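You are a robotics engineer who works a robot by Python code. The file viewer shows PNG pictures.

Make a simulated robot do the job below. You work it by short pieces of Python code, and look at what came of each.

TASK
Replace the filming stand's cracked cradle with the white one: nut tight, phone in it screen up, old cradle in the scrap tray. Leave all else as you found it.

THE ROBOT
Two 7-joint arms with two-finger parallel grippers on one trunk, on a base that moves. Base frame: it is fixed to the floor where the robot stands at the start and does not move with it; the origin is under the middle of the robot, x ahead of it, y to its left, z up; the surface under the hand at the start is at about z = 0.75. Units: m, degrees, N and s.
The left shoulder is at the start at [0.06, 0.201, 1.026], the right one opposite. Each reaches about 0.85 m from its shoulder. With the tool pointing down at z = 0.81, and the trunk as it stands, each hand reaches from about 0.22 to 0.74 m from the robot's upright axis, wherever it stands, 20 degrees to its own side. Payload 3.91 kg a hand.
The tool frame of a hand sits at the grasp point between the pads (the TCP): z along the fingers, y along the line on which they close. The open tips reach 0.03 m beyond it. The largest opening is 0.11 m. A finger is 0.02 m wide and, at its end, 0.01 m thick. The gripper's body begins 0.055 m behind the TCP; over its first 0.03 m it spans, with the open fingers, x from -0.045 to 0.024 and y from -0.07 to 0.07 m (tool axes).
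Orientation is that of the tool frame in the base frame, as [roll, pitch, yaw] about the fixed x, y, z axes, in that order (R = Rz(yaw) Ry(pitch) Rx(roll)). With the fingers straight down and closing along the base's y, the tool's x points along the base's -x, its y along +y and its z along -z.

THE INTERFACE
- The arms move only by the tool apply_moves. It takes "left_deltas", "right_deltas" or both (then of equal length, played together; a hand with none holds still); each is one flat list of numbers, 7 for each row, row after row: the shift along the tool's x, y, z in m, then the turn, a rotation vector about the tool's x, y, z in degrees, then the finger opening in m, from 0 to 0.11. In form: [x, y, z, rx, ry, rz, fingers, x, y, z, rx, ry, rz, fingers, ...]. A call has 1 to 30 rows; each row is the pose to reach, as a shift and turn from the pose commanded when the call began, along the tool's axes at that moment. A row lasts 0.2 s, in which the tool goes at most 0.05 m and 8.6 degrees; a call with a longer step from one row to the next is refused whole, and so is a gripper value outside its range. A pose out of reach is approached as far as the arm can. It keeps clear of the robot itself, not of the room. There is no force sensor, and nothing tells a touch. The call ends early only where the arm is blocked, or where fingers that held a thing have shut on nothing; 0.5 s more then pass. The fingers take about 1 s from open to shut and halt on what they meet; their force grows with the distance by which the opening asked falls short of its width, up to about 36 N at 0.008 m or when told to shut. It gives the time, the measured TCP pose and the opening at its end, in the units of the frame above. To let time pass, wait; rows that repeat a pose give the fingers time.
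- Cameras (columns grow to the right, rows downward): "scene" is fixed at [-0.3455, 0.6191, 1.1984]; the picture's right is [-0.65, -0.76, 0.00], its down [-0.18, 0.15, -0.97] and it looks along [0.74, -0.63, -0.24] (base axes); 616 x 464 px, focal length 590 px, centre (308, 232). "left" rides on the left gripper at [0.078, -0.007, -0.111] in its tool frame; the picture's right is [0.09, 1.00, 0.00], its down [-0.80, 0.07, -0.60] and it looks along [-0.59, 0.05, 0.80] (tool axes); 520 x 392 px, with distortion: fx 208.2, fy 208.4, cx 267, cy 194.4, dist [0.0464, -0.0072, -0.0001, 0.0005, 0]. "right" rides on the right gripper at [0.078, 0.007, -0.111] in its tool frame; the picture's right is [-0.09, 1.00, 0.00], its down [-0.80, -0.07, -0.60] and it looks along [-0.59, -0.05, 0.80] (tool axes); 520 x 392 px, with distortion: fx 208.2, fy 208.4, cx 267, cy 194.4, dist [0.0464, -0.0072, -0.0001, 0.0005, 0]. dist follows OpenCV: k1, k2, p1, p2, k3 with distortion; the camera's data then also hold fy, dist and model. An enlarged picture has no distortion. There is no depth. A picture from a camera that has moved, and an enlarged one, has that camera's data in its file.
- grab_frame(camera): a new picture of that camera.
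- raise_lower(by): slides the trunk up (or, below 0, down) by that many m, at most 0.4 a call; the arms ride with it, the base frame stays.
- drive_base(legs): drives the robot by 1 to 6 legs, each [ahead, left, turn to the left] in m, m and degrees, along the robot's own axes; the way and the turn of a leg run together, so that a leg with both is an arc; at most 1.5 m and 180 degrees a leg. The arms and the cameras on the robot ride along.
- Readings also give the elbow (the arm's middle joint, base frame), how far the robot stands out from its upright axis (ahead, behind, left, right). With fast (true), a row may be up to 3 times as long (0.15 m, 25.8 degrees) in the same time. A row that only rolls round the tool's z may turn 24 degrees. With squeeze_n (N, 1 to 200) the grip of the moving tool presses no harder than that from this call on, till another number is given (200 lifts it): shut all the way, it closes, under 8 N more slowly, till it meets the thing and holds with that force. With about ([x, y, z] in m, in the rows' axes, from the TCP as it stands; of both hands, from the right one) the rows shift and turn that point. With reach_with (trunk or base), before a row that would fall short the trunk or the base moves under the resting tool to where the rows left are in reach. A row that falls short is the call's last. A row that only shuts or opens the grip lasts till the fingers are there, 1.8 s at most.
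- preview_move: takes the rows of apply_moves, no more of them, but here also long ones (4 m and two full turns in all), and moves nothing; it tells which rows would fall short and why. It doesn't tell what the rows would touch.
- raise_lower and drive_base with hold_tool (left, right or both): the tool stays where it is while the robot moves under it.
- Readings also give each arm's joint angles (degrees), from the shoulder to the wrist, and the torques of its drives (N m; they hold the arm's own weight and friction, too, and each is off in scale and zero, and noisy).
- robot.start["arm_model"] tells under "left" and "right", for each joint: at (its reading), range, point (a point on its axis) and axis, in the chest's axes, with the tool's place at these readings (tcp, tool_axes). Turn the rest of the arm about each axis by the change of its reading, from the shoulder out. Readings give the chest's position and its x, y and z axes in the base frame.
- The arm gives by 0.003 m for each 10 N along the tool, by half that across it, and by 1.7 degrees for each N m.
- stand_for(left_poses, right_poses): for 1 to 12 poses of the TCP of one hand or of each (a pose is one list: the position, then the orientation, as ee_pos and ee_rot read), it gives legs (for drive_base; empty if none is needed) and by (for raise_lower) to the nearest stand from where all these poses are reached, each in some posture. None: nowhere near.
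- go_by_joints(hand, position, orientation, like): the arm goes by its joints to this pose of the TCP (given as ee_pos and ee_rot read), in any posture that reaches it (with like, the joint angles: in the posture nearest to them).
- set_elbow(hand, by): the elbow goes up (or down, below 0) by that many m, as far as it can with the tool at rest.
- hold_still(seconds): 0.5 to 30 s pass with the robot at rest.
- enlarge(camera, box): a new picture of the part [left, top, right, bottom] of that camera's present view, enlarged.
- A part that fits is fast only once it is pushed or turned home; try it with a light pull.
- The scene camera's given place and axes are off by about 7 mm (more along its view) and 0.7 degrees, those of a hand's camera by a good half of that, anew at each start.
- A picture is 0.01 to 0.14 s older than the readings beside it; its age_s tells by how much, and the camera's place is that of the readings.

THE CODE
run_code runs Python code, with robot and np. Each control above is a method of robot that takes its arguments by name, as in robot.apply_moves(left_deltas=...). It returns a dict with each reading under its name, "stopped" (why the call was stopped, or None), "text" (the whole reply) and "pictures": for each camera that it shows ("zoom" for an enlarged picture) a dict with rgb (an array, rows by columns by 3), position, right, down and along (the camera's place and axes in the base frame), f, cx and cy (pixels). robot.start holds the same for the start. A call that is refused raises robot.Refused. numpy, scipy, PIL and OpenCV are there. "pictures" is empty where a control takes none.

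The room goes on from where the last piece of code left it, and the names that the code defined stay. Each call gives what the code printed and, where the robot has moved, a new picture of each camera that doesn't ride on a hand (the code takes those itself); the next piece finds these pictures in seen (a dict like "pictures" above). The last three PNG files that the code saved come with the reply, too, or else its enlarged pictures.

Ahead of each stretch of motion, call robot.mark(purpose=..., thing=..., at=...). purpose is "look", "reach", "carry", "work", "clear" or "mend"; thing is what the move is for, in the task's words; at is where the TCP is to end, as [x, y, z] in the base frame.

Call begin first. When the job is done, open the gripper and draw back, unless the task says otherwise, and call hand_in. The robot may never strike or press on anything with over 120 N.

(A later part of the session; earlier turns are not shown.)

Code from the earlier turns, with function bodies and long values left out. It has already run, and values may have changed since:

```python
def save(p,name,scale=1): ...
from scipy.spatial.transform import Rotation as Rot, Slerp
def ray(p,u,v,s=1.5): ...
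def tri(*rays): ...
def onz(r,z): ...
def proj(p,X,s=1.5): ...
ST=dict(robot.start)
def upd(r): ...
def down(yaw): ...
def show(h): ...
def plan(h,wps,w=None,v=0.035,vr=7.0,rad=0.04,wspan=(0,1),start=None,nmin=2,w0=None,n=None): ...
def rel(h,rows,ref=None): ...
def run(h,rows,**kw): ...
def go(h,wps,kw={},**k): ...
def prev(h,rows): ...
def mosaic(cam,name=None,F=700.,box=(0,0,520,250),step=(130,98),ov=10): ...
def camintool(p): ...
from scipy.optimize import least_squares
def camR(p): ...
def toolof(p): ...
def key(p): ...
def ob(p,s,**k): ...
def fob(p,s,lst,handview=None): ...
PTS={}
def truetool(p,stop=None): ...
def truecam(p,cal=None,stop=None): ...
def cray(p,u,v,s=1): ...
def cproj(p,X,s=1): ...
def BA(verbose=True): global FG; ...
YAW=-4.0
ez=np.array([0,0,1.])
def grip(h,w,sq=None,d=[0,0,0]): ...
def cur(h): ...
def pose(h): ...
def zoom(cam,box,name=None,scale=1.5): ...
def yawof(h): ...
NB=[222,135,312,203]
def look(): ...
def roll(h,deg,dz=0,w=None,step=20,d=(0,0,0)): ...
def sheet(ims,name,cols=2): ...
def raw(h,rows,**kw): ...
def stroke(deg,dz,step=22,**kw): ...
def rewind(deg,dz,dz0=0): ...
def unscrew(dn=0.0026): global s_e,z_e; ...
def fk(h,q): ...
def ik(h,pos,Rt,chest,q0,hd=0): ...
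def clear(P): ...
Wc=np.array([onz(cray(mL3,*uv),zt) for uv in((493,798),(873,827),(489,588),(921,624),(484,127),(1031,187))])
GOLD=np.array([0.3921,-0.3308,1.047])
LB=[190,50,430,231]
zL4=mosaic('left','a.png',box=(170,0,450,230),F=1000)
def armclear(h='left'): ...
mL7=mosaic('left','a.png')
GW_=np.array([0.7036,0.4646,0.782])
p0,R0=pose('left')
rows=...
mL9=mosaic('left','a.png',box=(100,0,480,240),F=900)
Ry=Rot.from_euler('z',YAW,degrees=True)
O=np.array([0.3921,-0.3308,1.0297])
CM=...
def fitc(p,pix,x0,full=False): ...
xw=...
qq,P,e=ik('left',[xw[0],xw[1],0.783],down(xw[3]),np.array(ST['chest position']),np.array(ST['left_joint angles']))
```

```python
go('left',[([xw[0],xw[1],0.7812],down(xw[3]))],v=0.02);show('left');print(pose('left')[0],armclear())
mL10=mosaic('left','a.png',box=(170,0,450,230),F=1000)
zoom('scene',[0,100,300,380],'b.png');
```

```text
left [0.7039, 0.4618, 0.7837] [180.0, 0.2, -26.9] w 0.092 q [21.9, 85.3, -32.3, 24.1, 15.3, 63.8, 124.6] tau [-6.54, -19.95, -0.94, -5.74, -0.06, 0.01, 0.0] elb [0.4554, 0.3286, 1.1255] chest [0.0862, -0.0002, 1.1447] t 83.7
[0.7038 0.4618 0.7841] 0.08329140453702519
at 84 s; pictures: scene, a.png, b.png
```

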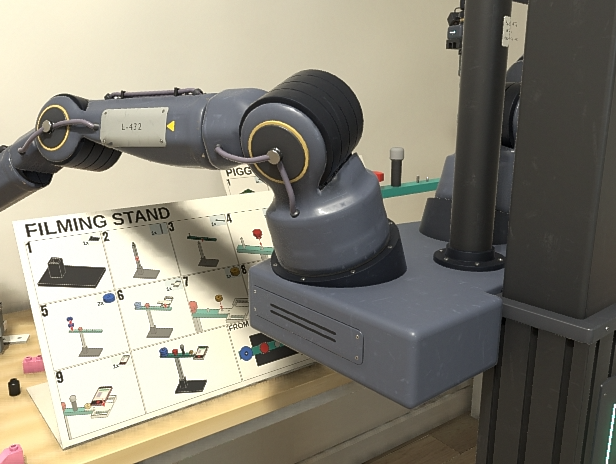

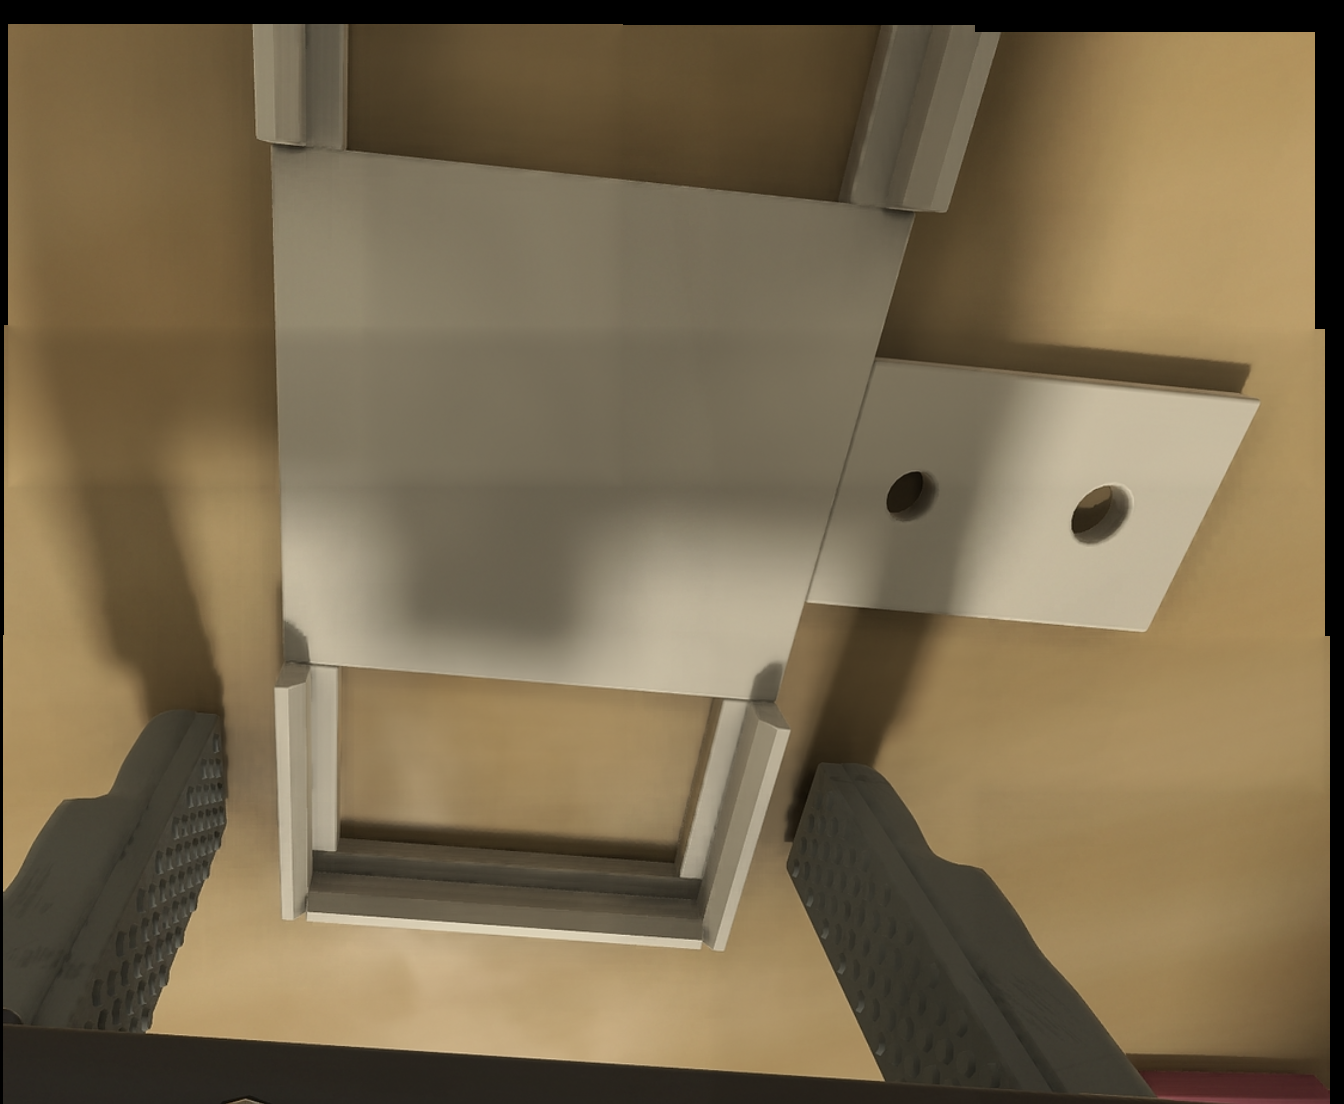

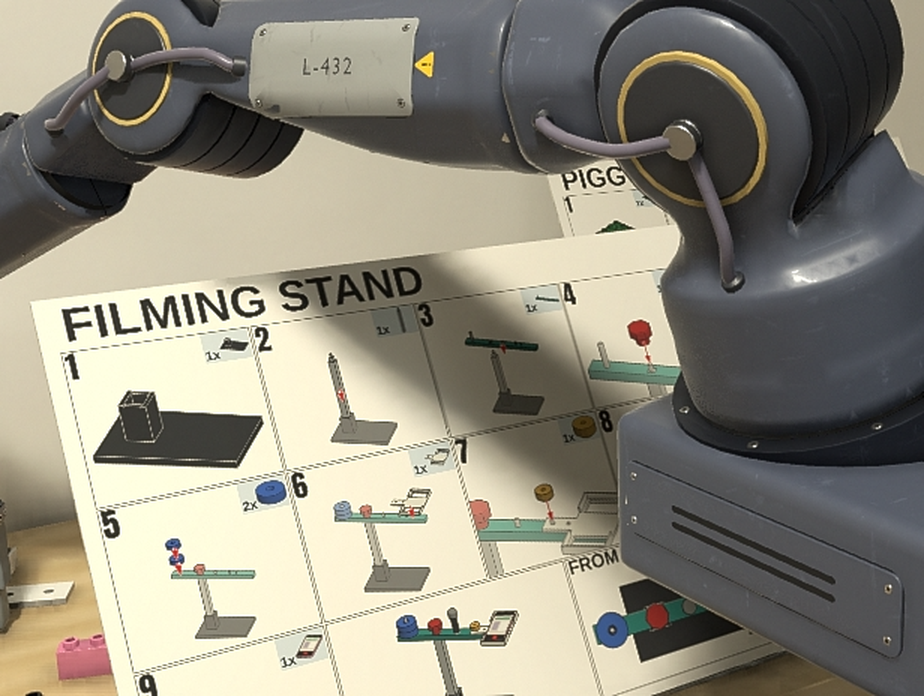

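```python
raw('left',[[0,0,0.001,0,0,0,0.085],[0,0,0.001,0,0,0,0]],squeeze_n=22);show('left')
robot.mark(purpose='carry',thing='white cradle',at=GOLD.tolist())
p0,R0=pose('left')
rows=plan('left',[(p0+[0,0,0.06],None),([0.67,0.40,1.17],down(100)),([0.40,-0.335,1.175],down(YAW)),([GOLD[0],GOLD[1],1.09],None)],rad=0.075,v=0.045,vr=8.2)
print(len(rows));prev('left',rows)
for r_ in rows[-7:]: print(r_[0])
zoom('left',LB,'a.png',2);
```

```text
left [0.7033, 0.4625, 0.7825] [180.0, 0.1, -26.9] w 0.0731 q [22.0, 85.3, -32.3, 24.2, 15.4, 63.6, 124.5] tau [-7.46, -19.85, -0.98, -6.12, -0.06, 0.01, -0.02] elb [0.4554, 0.3286, 1.1255] chest [0.0862, -0.0002, 1.1447] t 85.0
30
every row is in reach
[ 0.4508 -0.1968  1.1741]
[ 0.4355 -0.2384  1.1743]
[ 0.4202 -0.28    1.1746]
[ 0.4059 -0.3179  1.1711]
[ 0.3973 -0.3331  1.1446]
[ 0.3937 -0.3317  1.1076]
[ 0.3921 -0.3308  1.09  ]
at 85 s; pictures: scene, a.png
```

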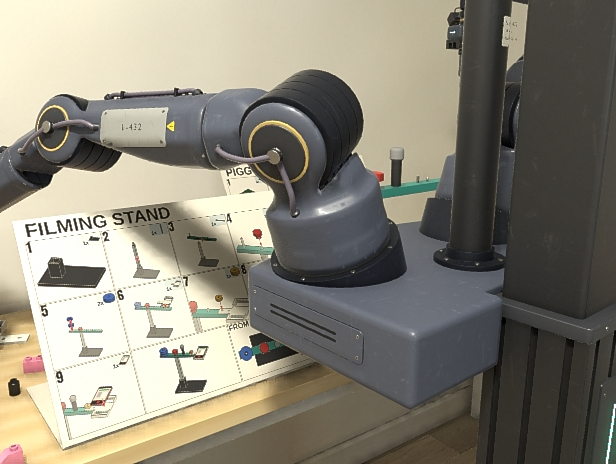

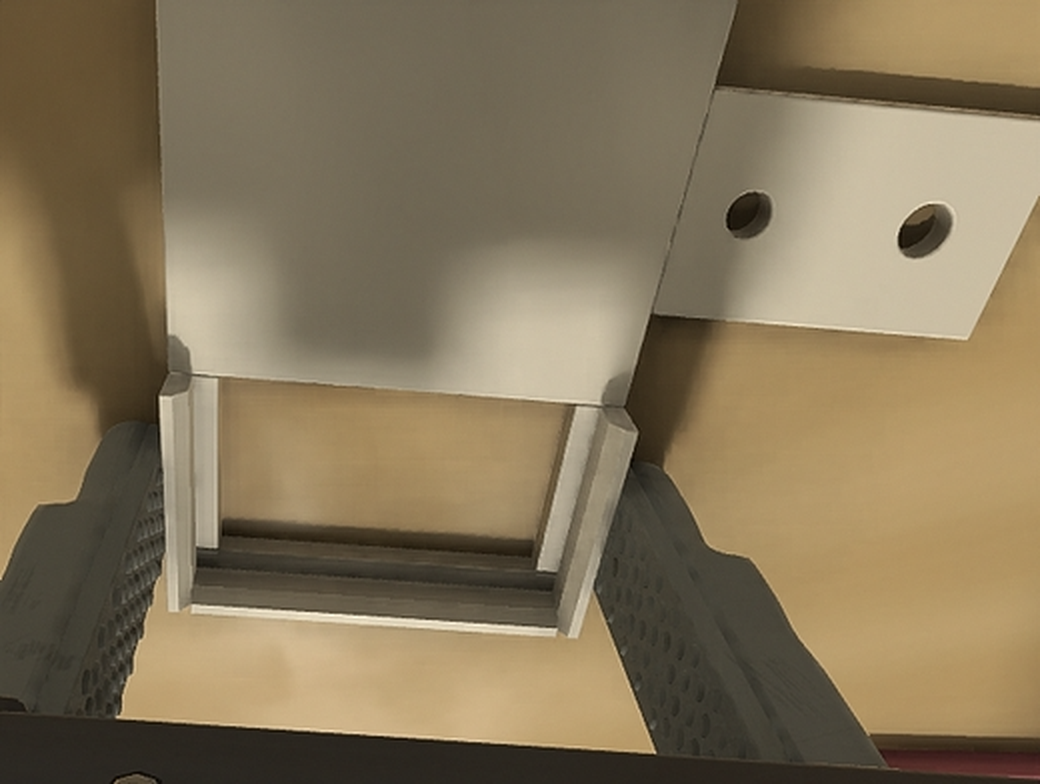

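```python
run('left',rows);show('left');print(pose('left')[0],pose('left')[1].as_euler('xyz',degrees=True))
mL11=mosaic('left','a.png',box=(170,0,450,230),F=1000)
sL11=zoom('scene',[385,135,465,195],'b.png',2)
```

```text
left [0.3902, -0.33, 1.089] [-180.0, 0.2, 176.0] w 0.0731 q [-64.7, 72.3, 3.4, 44.7, -11.5, 81.7, 65.9] tau [-2.85, -19.07, 0.85, -6.68, 0.04, -0.06, -0.04] elb [0.2815, -0.0351, 1.3414] chest [0.0853, -0.0027, 1.144] t 92.1
[ 0.3899 -0.3294  1.0897] [179.9317   0.1156 175.9581]
at 92 s; pictures: scene, a.png, b.png
```

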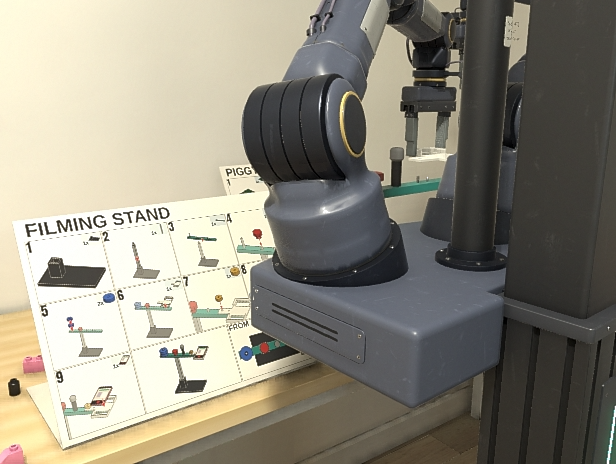

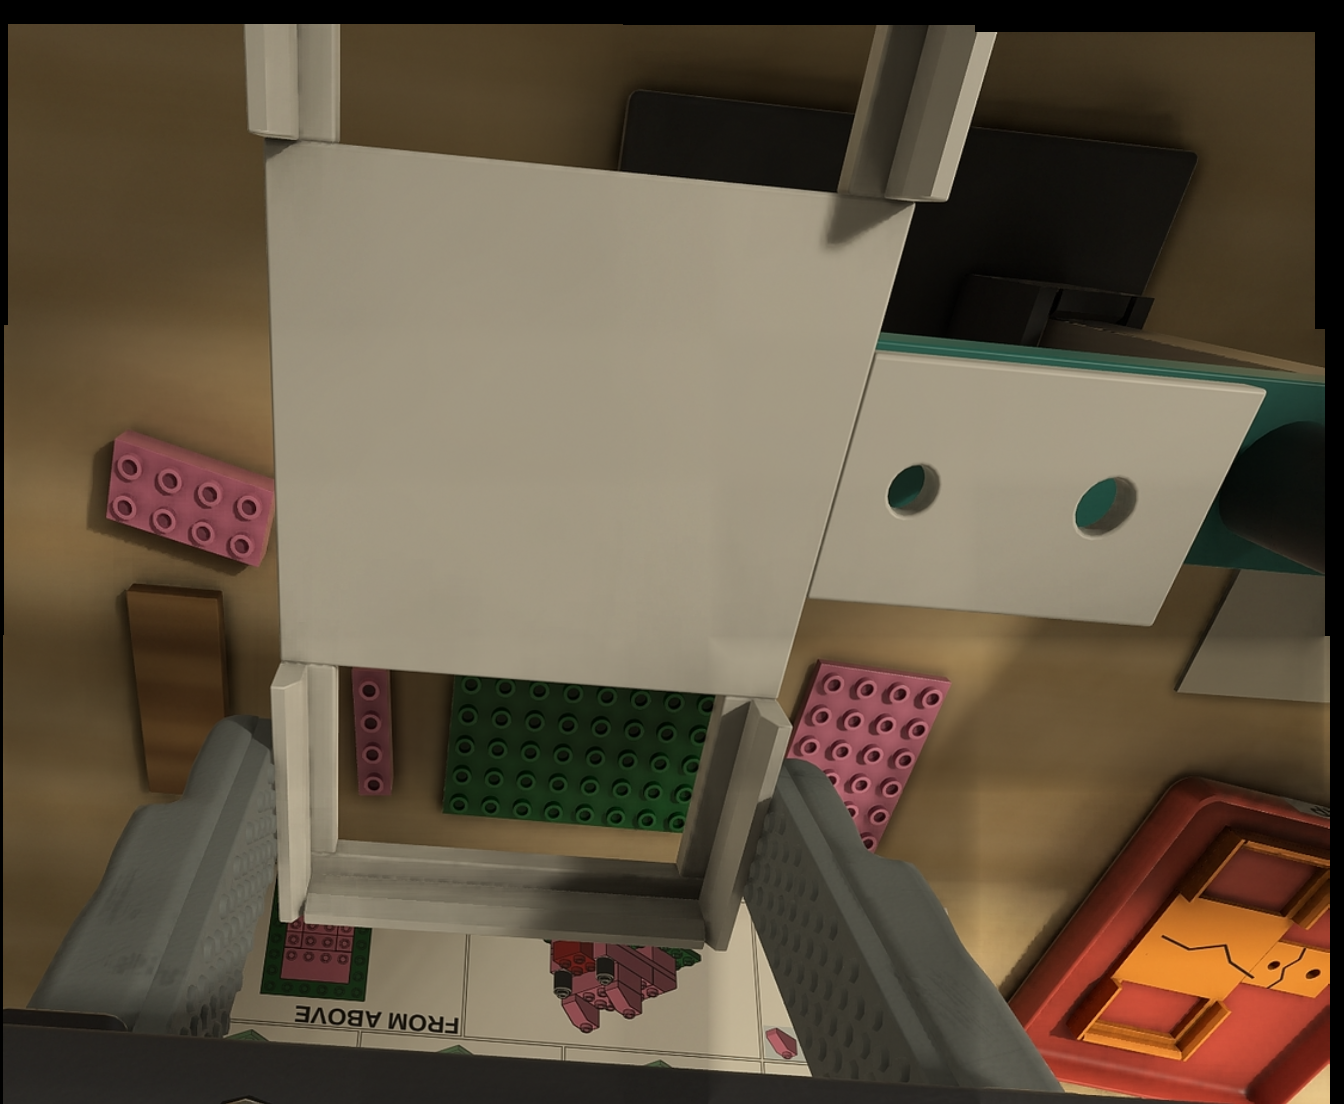

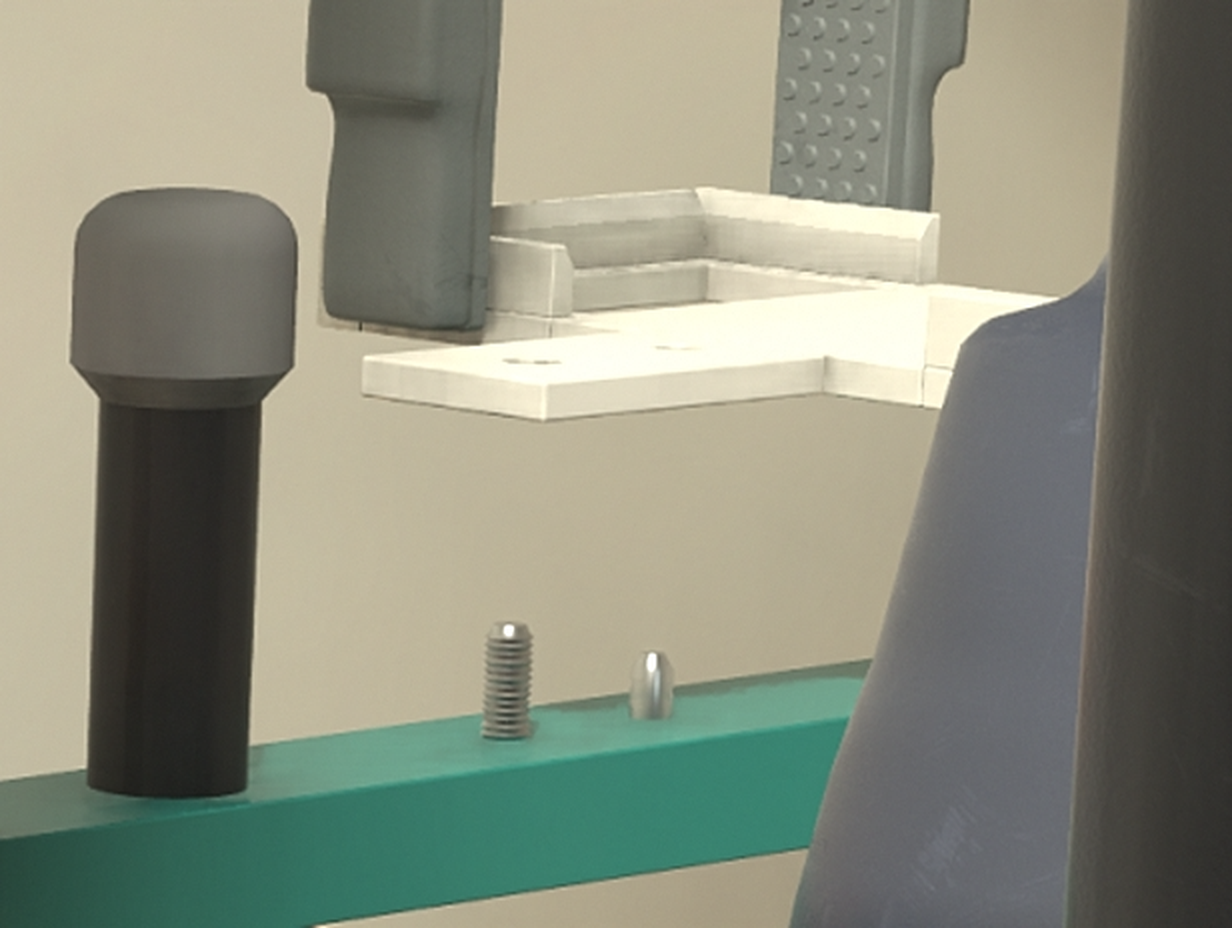

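```python
BA(['studc','pinc'])
CM['h1']=np.array([-0.0502,0.0727,-0.0093]);CM['h2']=np.array([-0.0502,0.0468,-0.0093])
WP=dict(c4=(280,921),c3=(727,950),e4=(272,686),e3=(792,727),e1=(248,131),e2=(948,201),tc=(1266,393),tf=(1152,626),tr=(876,356))
xw=fitc(mL11,WP,[0.39,-0.33,1.07,-4],True)
Rw=Rot.from_euler('xyz',[xw[4],xw[5],xw[3]],degrees=True)
S0=PTS['studc']
loc=lambda X:Ry.inv().apply(np.array(X)-S0)*1000
h1=xw[:3]+Rw.apply(CM['h1']);h2=xw[:3]+Rw.apply(CM['h2'])
print('model holes',loc(h1),loc(h2),'pin',loc(PTS['pinc']))
print('seen holes',loc(onz(cray(mL11,1106,506),h1[2])),loc(onz(cray(mL11,914,490),h2[2])))
print('tri holes',loc(tri(cray(mL11,1106,506),cray(sL11,532,360,2))[0]),loc(tri(cray(mL11,914,490),cray(sL11,676,348,2))[0]))
print('boom now',[loc(onz(cray(mL11,*uv),1.0155)) for uv in((879,345),(1324,381),(1185,564),(1324,574))])
print('boom old',[loc(onz(cray(zL4,*uv),1.0155)) for uv in((1271,405),(1324,409),(1160,629),(1324,641))])
print('scene',cproj(sL11,h1,2),cproj(sL11,S0,2),cproj(sL11,[S0[0],S0[1],h1[2]],2))
```

```text
rms 0.5309900315203384
left [-1.3855 -6.801  -1.2514] [ 0.0425 -0.3796  0.0467] sd [0.3782 0.3471 0.6482]
right [1.1966 0.9118 3.0309] [-0.0319  0.1094 -0.0598] sd [0.3055 0.2044 0.6053]
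scene [-5.7233  7.9932 -7.3579] [-0.077   0.4724 -0.345 ] sd [3.5088 3.3965 3.6157]
FG [0.0096 0.001  0.0299]
pinc [ 0.3453 -0.2803  1.024 ] [0.3399 0.3962 0.7816]
studc [ 0.3472 -0.2546  1.0298] [0.3429 0.46   0.7491]
fit [ 0.3907 -0.3293  1.0699 -3.561   0.4589 -0.0728] rms 0.8944649950062294
model holes [-2.188   0.8646 31.3803] [ -1.9893 -25.0338  31.1728] pin [ -0.0826 -25.7923  -5.759 ]
seen holes [-2.5989  1.4104 31.3803] [ -2.3394 -24.5794  31.1728]
tri holes [-2.4294  1.1289 32.5094] [ -2.2115 -24.7582  32.3492]
boom now [array([-14.5661, -18.1999, -14.267 ]), array([-15.7248,  56.2263, -14.267 ]), array([ 14.4257,  48.5546, -14.267 ]), array([ 13.9859,  74.7241, -14.267 ])]
boom old [array([-14.6567,  17.8296, -14.267 ]), array([-14.8075,  24.8675, -14.267 ]), array([ 14.7069,  18.2758, -14.267 ]), array([ 14.3183,  43.1164, -14.267 ])]
scene [535.0575 371.0352] [512.9332 625.4891] [526.5027 368.7668]
at 92 s; pictures: none, as the robot has not moved
```

```python
def nudge(h,dloc,rot=(0,0,0),about=None,n=3,w=None):
    p0,R0=pose(h);dR=Ry*Rot.from_euler('xyz',rot,degrees=True)*Ry.inv();a=p0 if about is None else about
    return go(h,[(a+dR.apply(p0-a)+Ry.apply(np.array(dloc)/1000),dR*R0)],n=n,w=w)
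nudge('left',[2.2,-1.0,-25],(-0.3,0,-0.55),h1,n=4);show('left');print(pose('left')[0])
mL12=mosaic('left','a.png',box=(170,0,450,230),F=1000)
sL12=zoom('scene',[398,155,448,193],'b.png',2)
print(cproj(sL12,S0,2),cproj(sL12,S0+0.007*ez,2))
```

```text
left [0.3938, -0.333, 1.0647] [-179.7, -0.2, 175.6] w 0.0731 q [-64.0, 74.2, 3.5, 45.6, -11.5, 78.7, 65.2] tau [-3.1, -19.54, 0.84, -6.09, 0.01, -0.1, -0.07] elb [0.2848, -0.0383, 1.3304] chest [0.0853, -0.0029, 1.144] t 93.2
[ 0.3936 -0.3329  1.0646]
[501.4208 500.2765] [506.1956 409.9408]
at 93 s; pictures: scene, a.png, b.png
```

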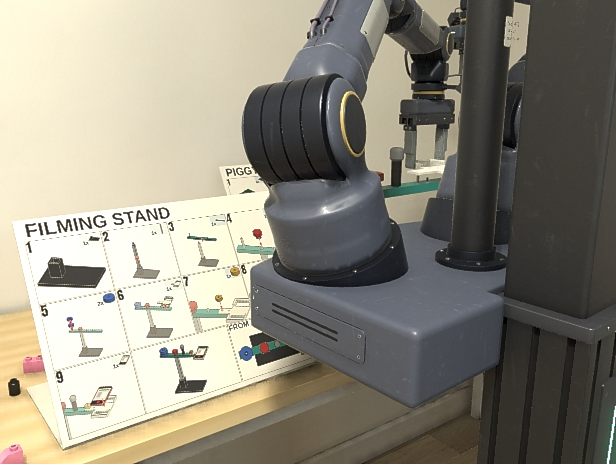

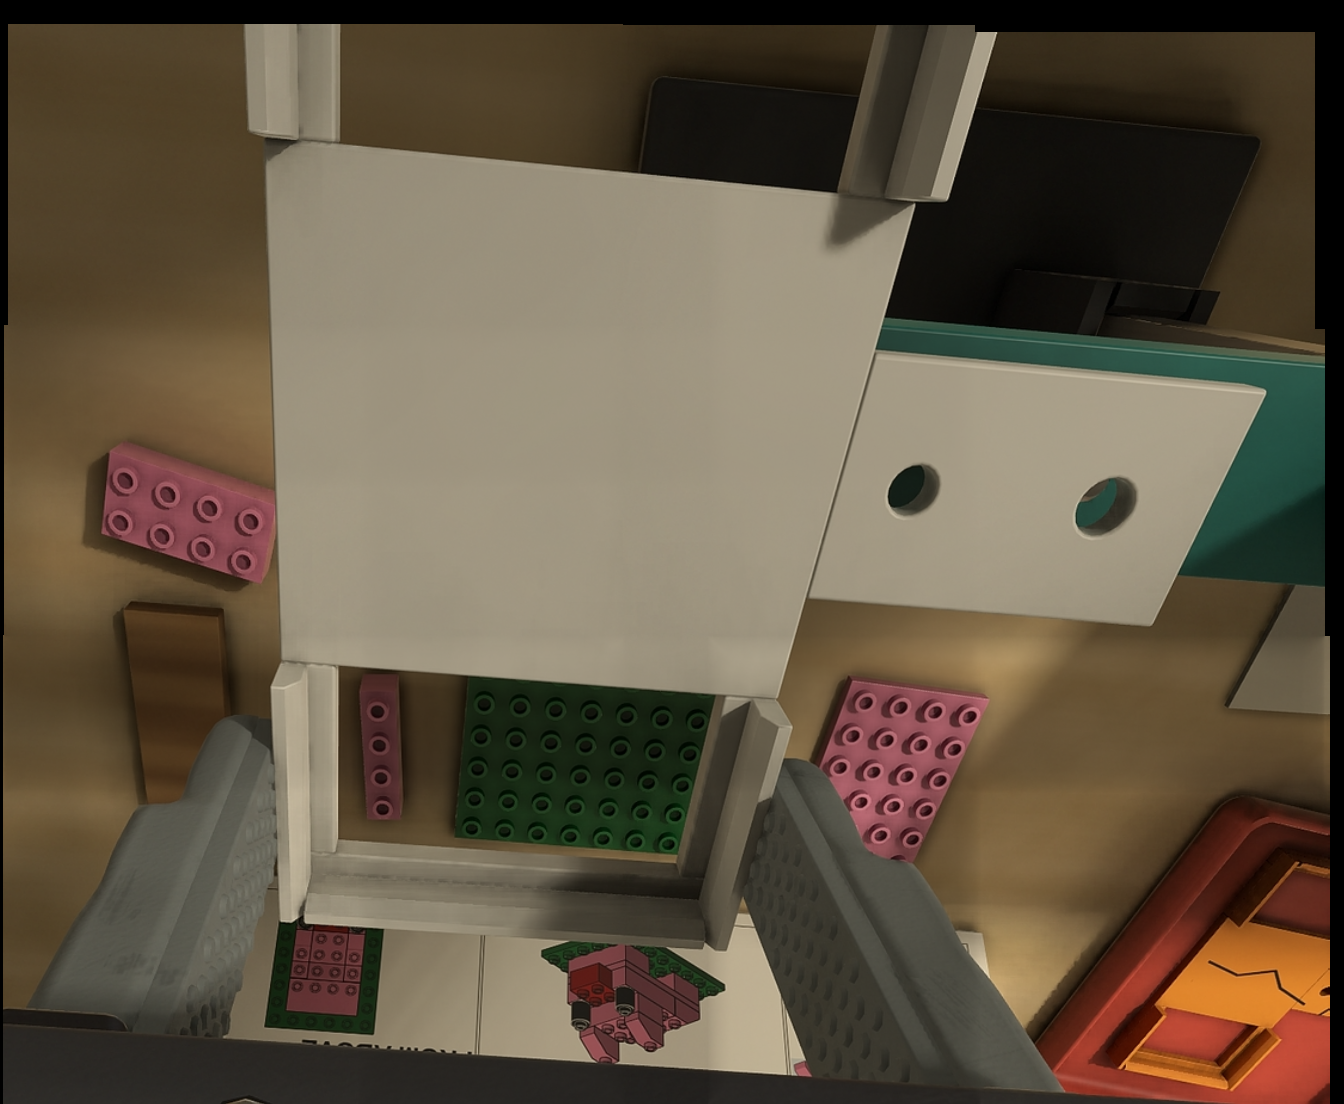

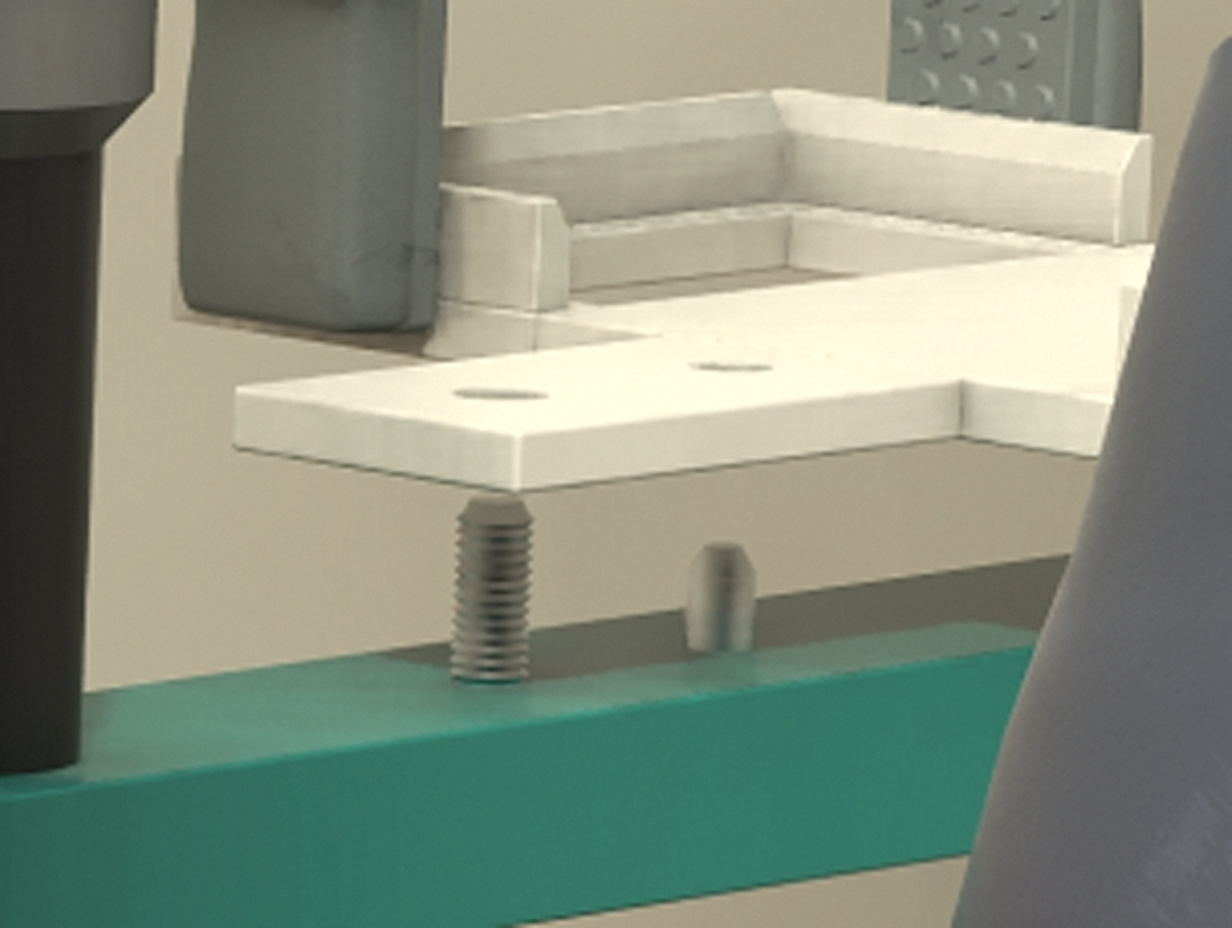

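```python
xw=fitc(mL12,WP,[0.39,-0.33,1.05,-4],True)
Rw=Rot.from_euler('xyz',[xw[4],xw[5],xw[3]],degrees=True)
h1=xw[:3]+Rw.apply(CM['h1']);h2=xw[:3]+Rw.apply(CM['h2'])
print('model holes',loc(h1),loc(h2))
print('tri holes',loc(tri(cray(mL12,1106,506),cray(sL12,501,394,2))[0]),loc(tri(cray(mL12,914,490),cray(sL12,731,367,2))[0]))
print('boom now',[loc(onz(cray(mL12,*uv),1.0155)) for uv in((883,331),(1324,366),(1181,574),(1324,586))])
HB=[345,78,425,138]
zH=zoom('left',HB,'a.png',2);print(cproj(zH,S0,2),cproj(zH,h1,2),cproj(zH,h1-0.0048*ez,2),cproj(zH,[h1[0],h1[1],S0[2]],2))
```

```text
fit [ 0.3942 -0.333   1.0448 -3.9846  0.1336  0.3161] rms 0.8944647207243059
model holes [ 2.059  -2.1893  6.2284] [  2.0656 -28.0893   6.168 ]
tri holes [ 1.82   -2.0223  7.5928] [  1.7897 -27.9726   7.775 ]
boom now [array([-14.3104, -30.2589, -14.267 ]), array([-14.9616,  32.8681, -14.267 ]), array([ 14.3449,  27.1683, -14.267 ]), array([ 14.3581,  50.6101, -14.267 ])]
[743.2293 267.539 ] [744.6948 338.7903] [696.1181 314.7112] [682.1883 307.8063]
at 93 s; pictures: a.png
```

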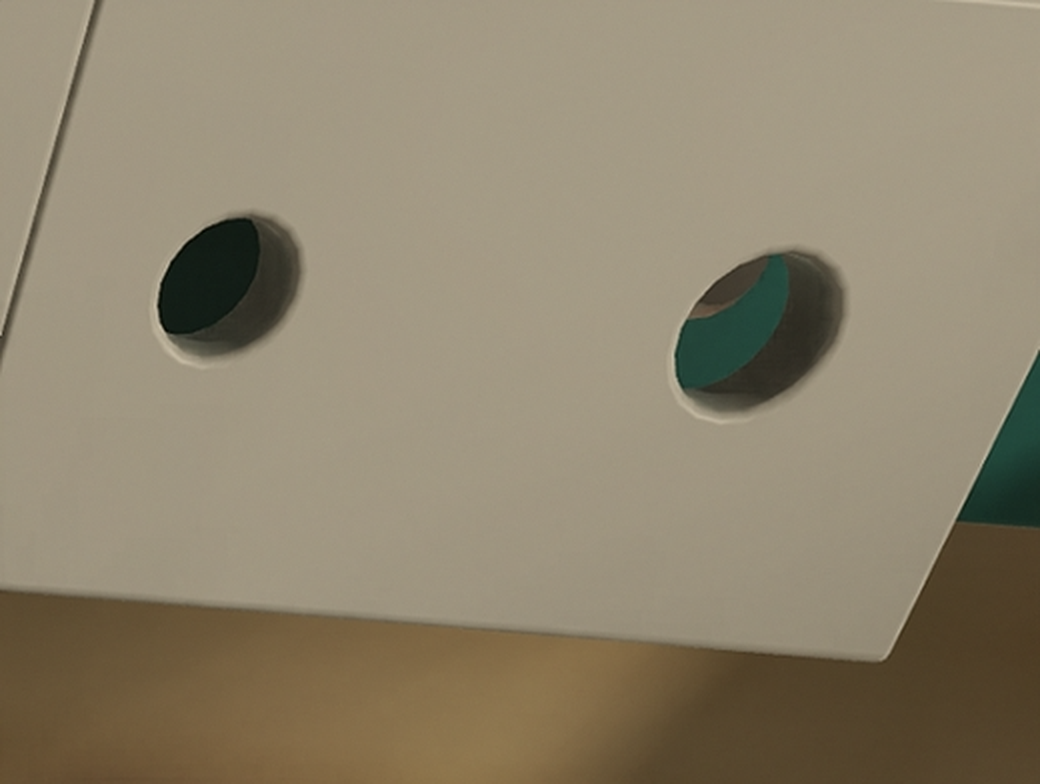

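```python
nudge('left',[-1.6,1.6,-1.0],n=2);show('left');print(pose('left')[0])
def chk():
    global zH,sH,h1
    zH=zoom('left',HB,'a.png',2);sH=zoom('scene',[398,155,448,193],'b.png',1.5)
    pt,Rt=truetool(zH);h1=pt+Rt.apply(H1T);print('hole',loc(h1),loc(pt+Rt.apply(H2T)),'stud px pred',cproj(zH,S0,2),'ideal',cproj(zH,[h1[0],h1[1],S0[2]],2))
pt,Rt=truetool(mL12);H1T=Rt.inv().apply(S0+Ry.apply([0.00185,-0.0020,0.0075])-pt);H2T=Rt.inv().apply(S0+Ry.apply([0.00185,-0.0279,0.0075])-pt)
chk()
```

```text
left [0.3918, -0.3304, 1.065] [-179.6, -0.1, 175.6] w 0.0731 q [-64.0, 73.5, 3.5, 47.1, -11.5, 77.8, 65.4] tau [-3.44, -19.08, 1.07, -6.25, 0.12, -0.03, -0.03] elb [0.2831, -0.0375, 1.3356] chest [0.0853, -0.0027, 1.144] t 94.0
[ 0.392  -0.33    1.0647]
hole [0.0908 0.6782 7.4251] [  0.1099 -25.2218   7.4651] stud px pred [676.3828 300.6595] ideal [688.788  303.7379]
at 94 s; pictures: scene, a.png, b.png
```

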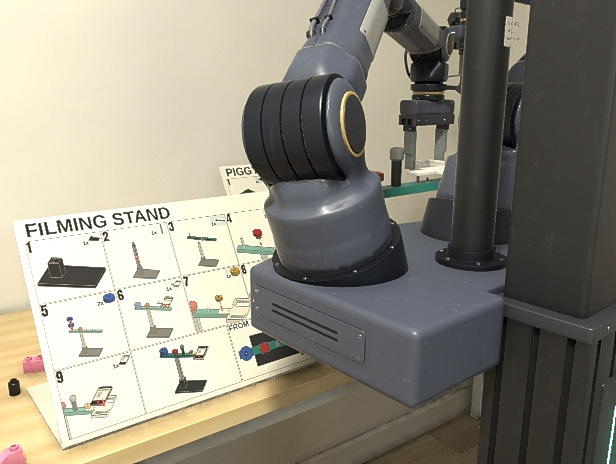

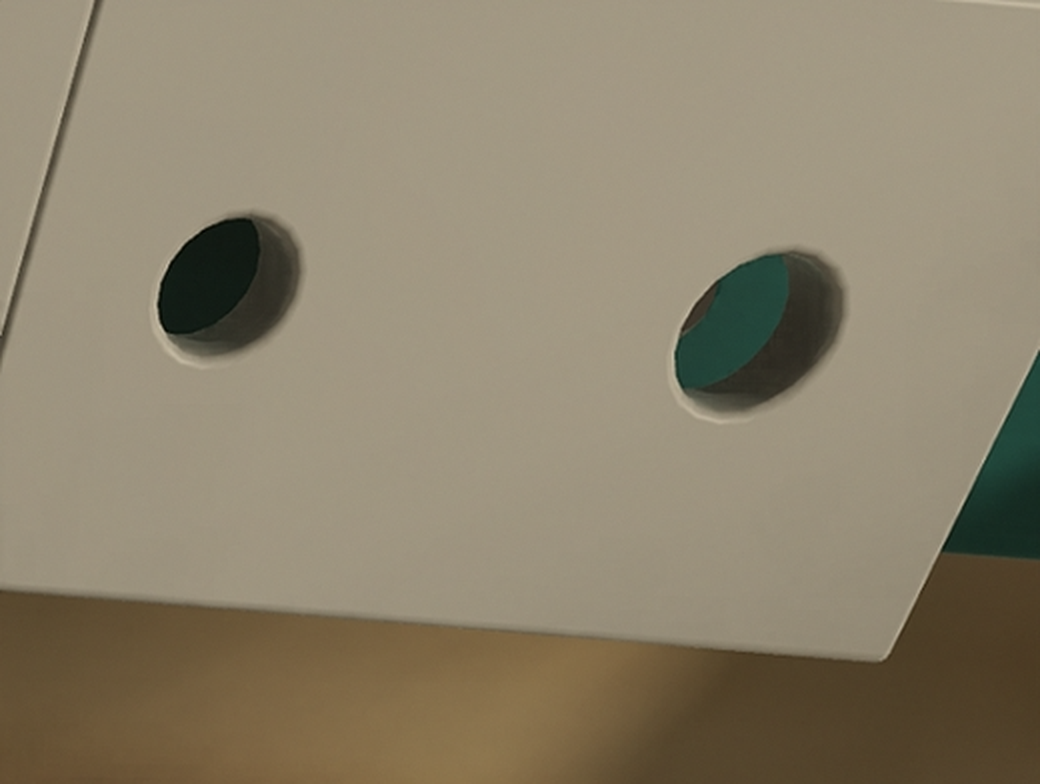

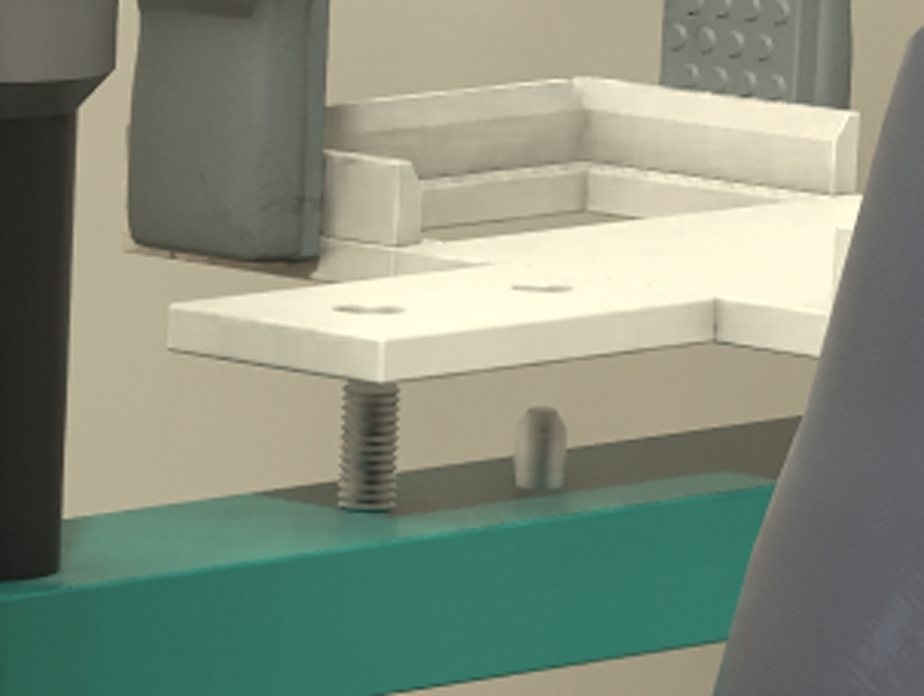

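```python
nudge('left',[0,-0.6,-6.5],n=4);show('left');chk()
```

```text
left [0.3914, -0.3321, 1.0587] [-179.7, -0.2, 175.6] w 0.0731 q [-64.0, 74.2, 3.4, 46.9, -11.5, 77.4, 65.4] tau [-3.35, -19.44, 1.05, -6.31, 0.05, -0.12, 0.0] elb [0.2859, -0.0384, 1.3304] chest [0.0853, -0.0028, 1.144] t 95.3
hole [-0.2671 -1.0862  1.4623] [ -0.2629 -26.9861   1.4793] stud px pred [767.8487 341.2618] ideal [748.5028 333.5556]
at 95 s; pictures: scene, a.png, b.png
```

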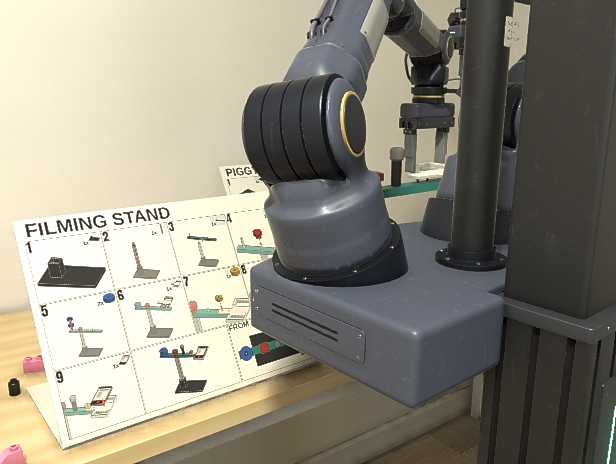

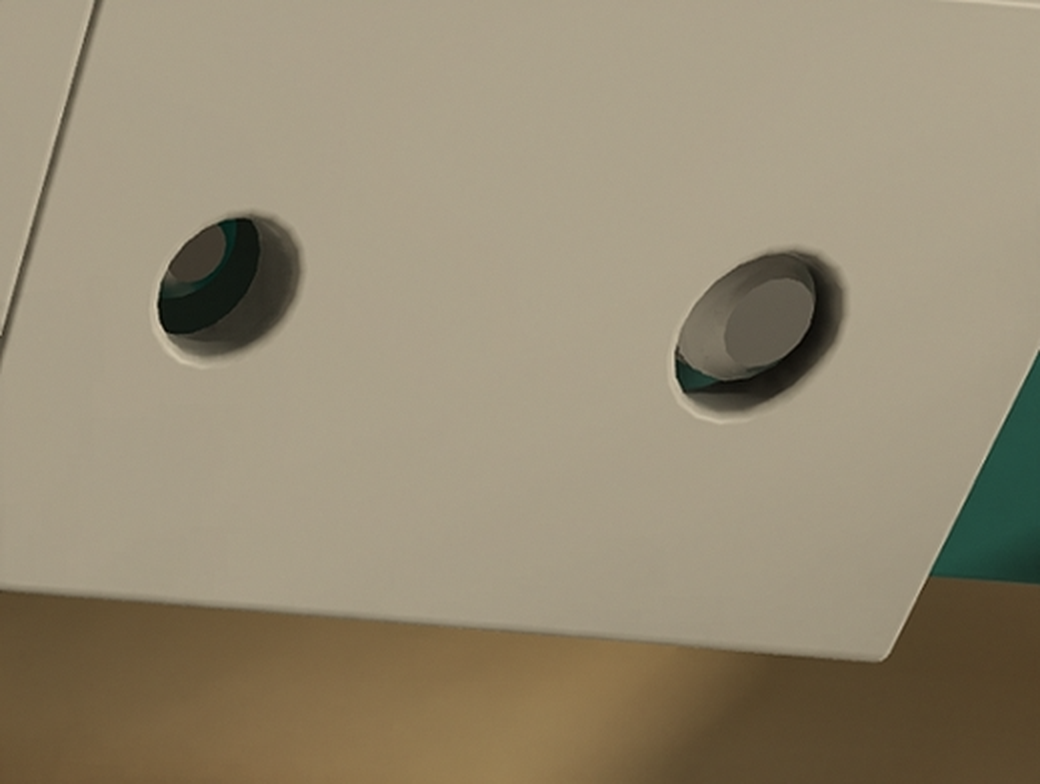

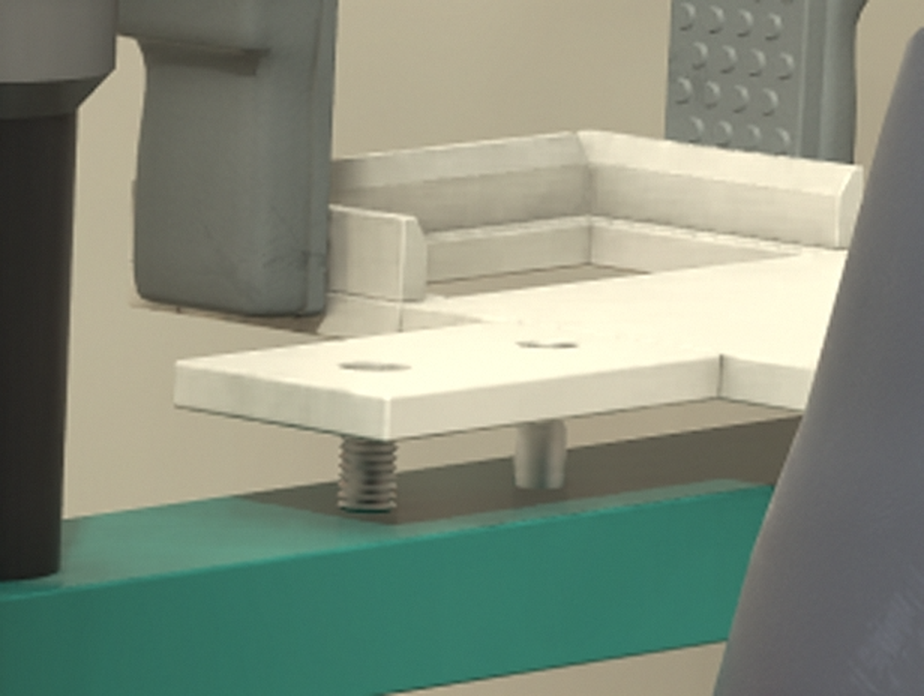

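```python
p0,R0=pose('left');d=Ry.apply([-0.0004,0.0004,0])
run('left',[(p0+d-z*ez,R0,0) for z in(0.0015,0.004,0.0065,0.009,0.0108)]);show('left');chk()
```

```text
left [0.3921, -0.3316, 1.0481] [-179.6, -0.2, 175.6] w 0.0731 q [-63.9, 74.6, 3.4, 47.9, -11.5, 75.8, 65.5] tau [-2.57, -18.12, 1.1, -6.25, 0.1, 0.09, -0.06] elb [0.2877, -0.0442, 1.3285] chest [0.0852, -0.0028, 1.1441] t 96.5
hole [ 0.284  -1.0184 -8.992 ] [  0.2974 -26.9183  -8.9227] stud px pred [889.2816 386.2035] ideal [864.3712 390.8688]
at 97 s; pictures: scene, a.png, b.png
```

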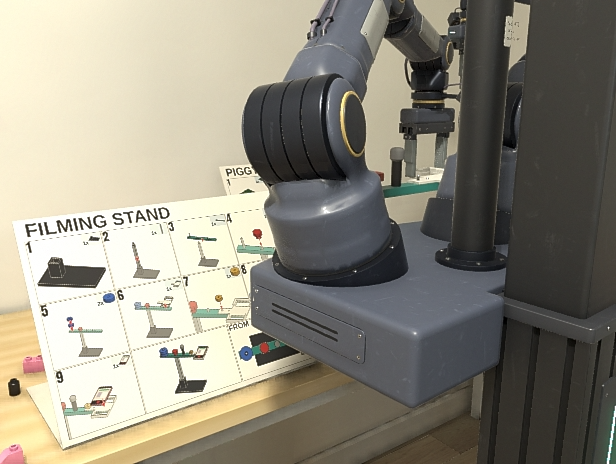

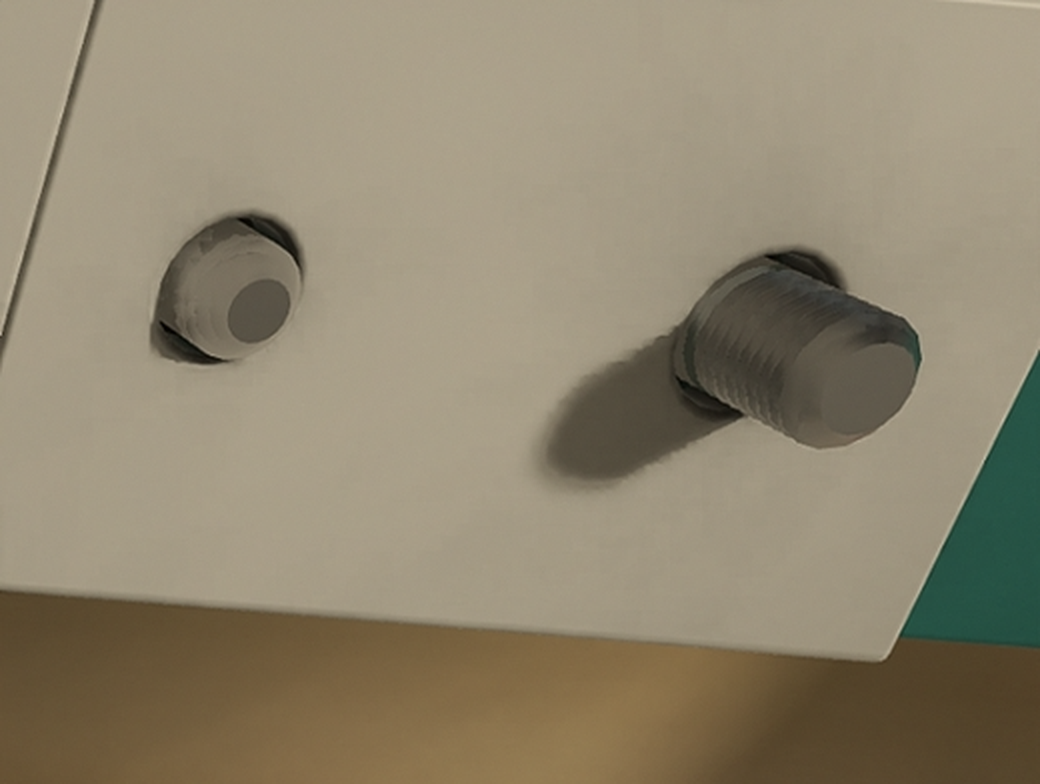

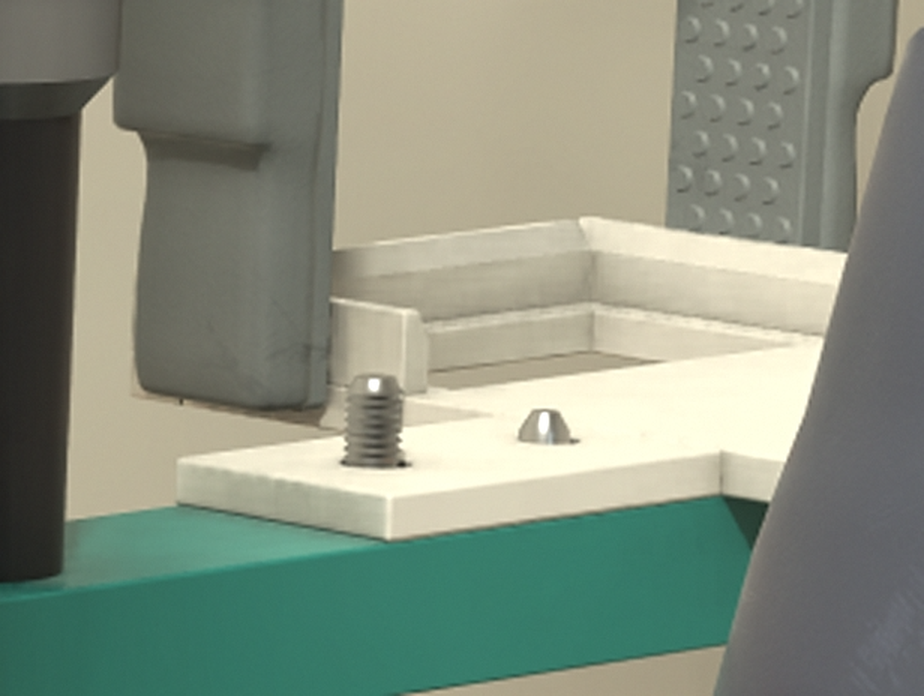

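```python
robot.mark(purpose='clear',thing='white cradle',at=[0.46,-0.04,1.28])
raw('left',[[0,0,0,0,0,0,0.094]])
p0,R0=pose('left')
go('left',[(p0+[0,0,0.13],None),([0.46,-0.04,1.28],down(0))],rad=0.06,v=0.042);show('left')
s1=zoom('scene',[398,155,448,193],'b.png',1.5)
robot.mark(purpose='carry',thing='nut',at=[0.347,-0.255,1.062])
r=upd(robot.drive_base(legs=[[-0.085,0,0]]));print(r['robot x, y, heading'],r['chest position'])
if r['chest position'][0]<0.015:
    r=upd(robot.raise_lower(by=-0.118));show('left');show('right')
    rows=plan('right',[([0.347,-0.29,1.10],down(162.3)),([0.347,-0.255,1.085],None)],v=0.035);prev('right',rows)
    zoom('right',NB,'a.png',1.5)
```

```text
left [0.4615, -0.0387, 1.2772] [-179.9, 0.1, 179.7] w 0.094 q [-47.6, 27.9, -1.0, 73.5, -13.1, 93.2, 47.3] tau [-3.86, -8.78, 1.13, -6.74, -0.06, 0.04, -0.05] elb [0.2492, 0.1936, 1.4653] chest [0.0865, -0.0018, 1.1438] t 100.3
[-0.003, -0.0007, -0.1] [0.0001, -0.0015, 1.1437]
left [0.3766, -0.0386, 1.1606] [-180.0, 0.2, -179.9] w 0.094 q [-48.0, 27.8, -1.2, 73.5, -13.2, 93.3, 47.8] tau [-3.08, -8.97, 1.02, -6.25, 0.03, -0.11, -0.02] elb [0.1658, 0.1943, 1.348] chest [-0.0006, -0.0014, 1.0268] t 103.8
right [0.347, -0.532, 1.0991] [-179.9, -0.1, -18.1] w 0.0251 q [-87.5, -34.2, -81.2, 74.5, -56.6, 105.0, -172.3] tau [-1.69, 14.96, 3.21, -3.32, 0.05, -0.11, -0.01] elb [0.0499, -0.476, 1.2265] chest [-0.0006, -0.0014, 1.0268] t 103.8
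every row is in reach
at 104 s; pictures: scene, b.png, a.png
```

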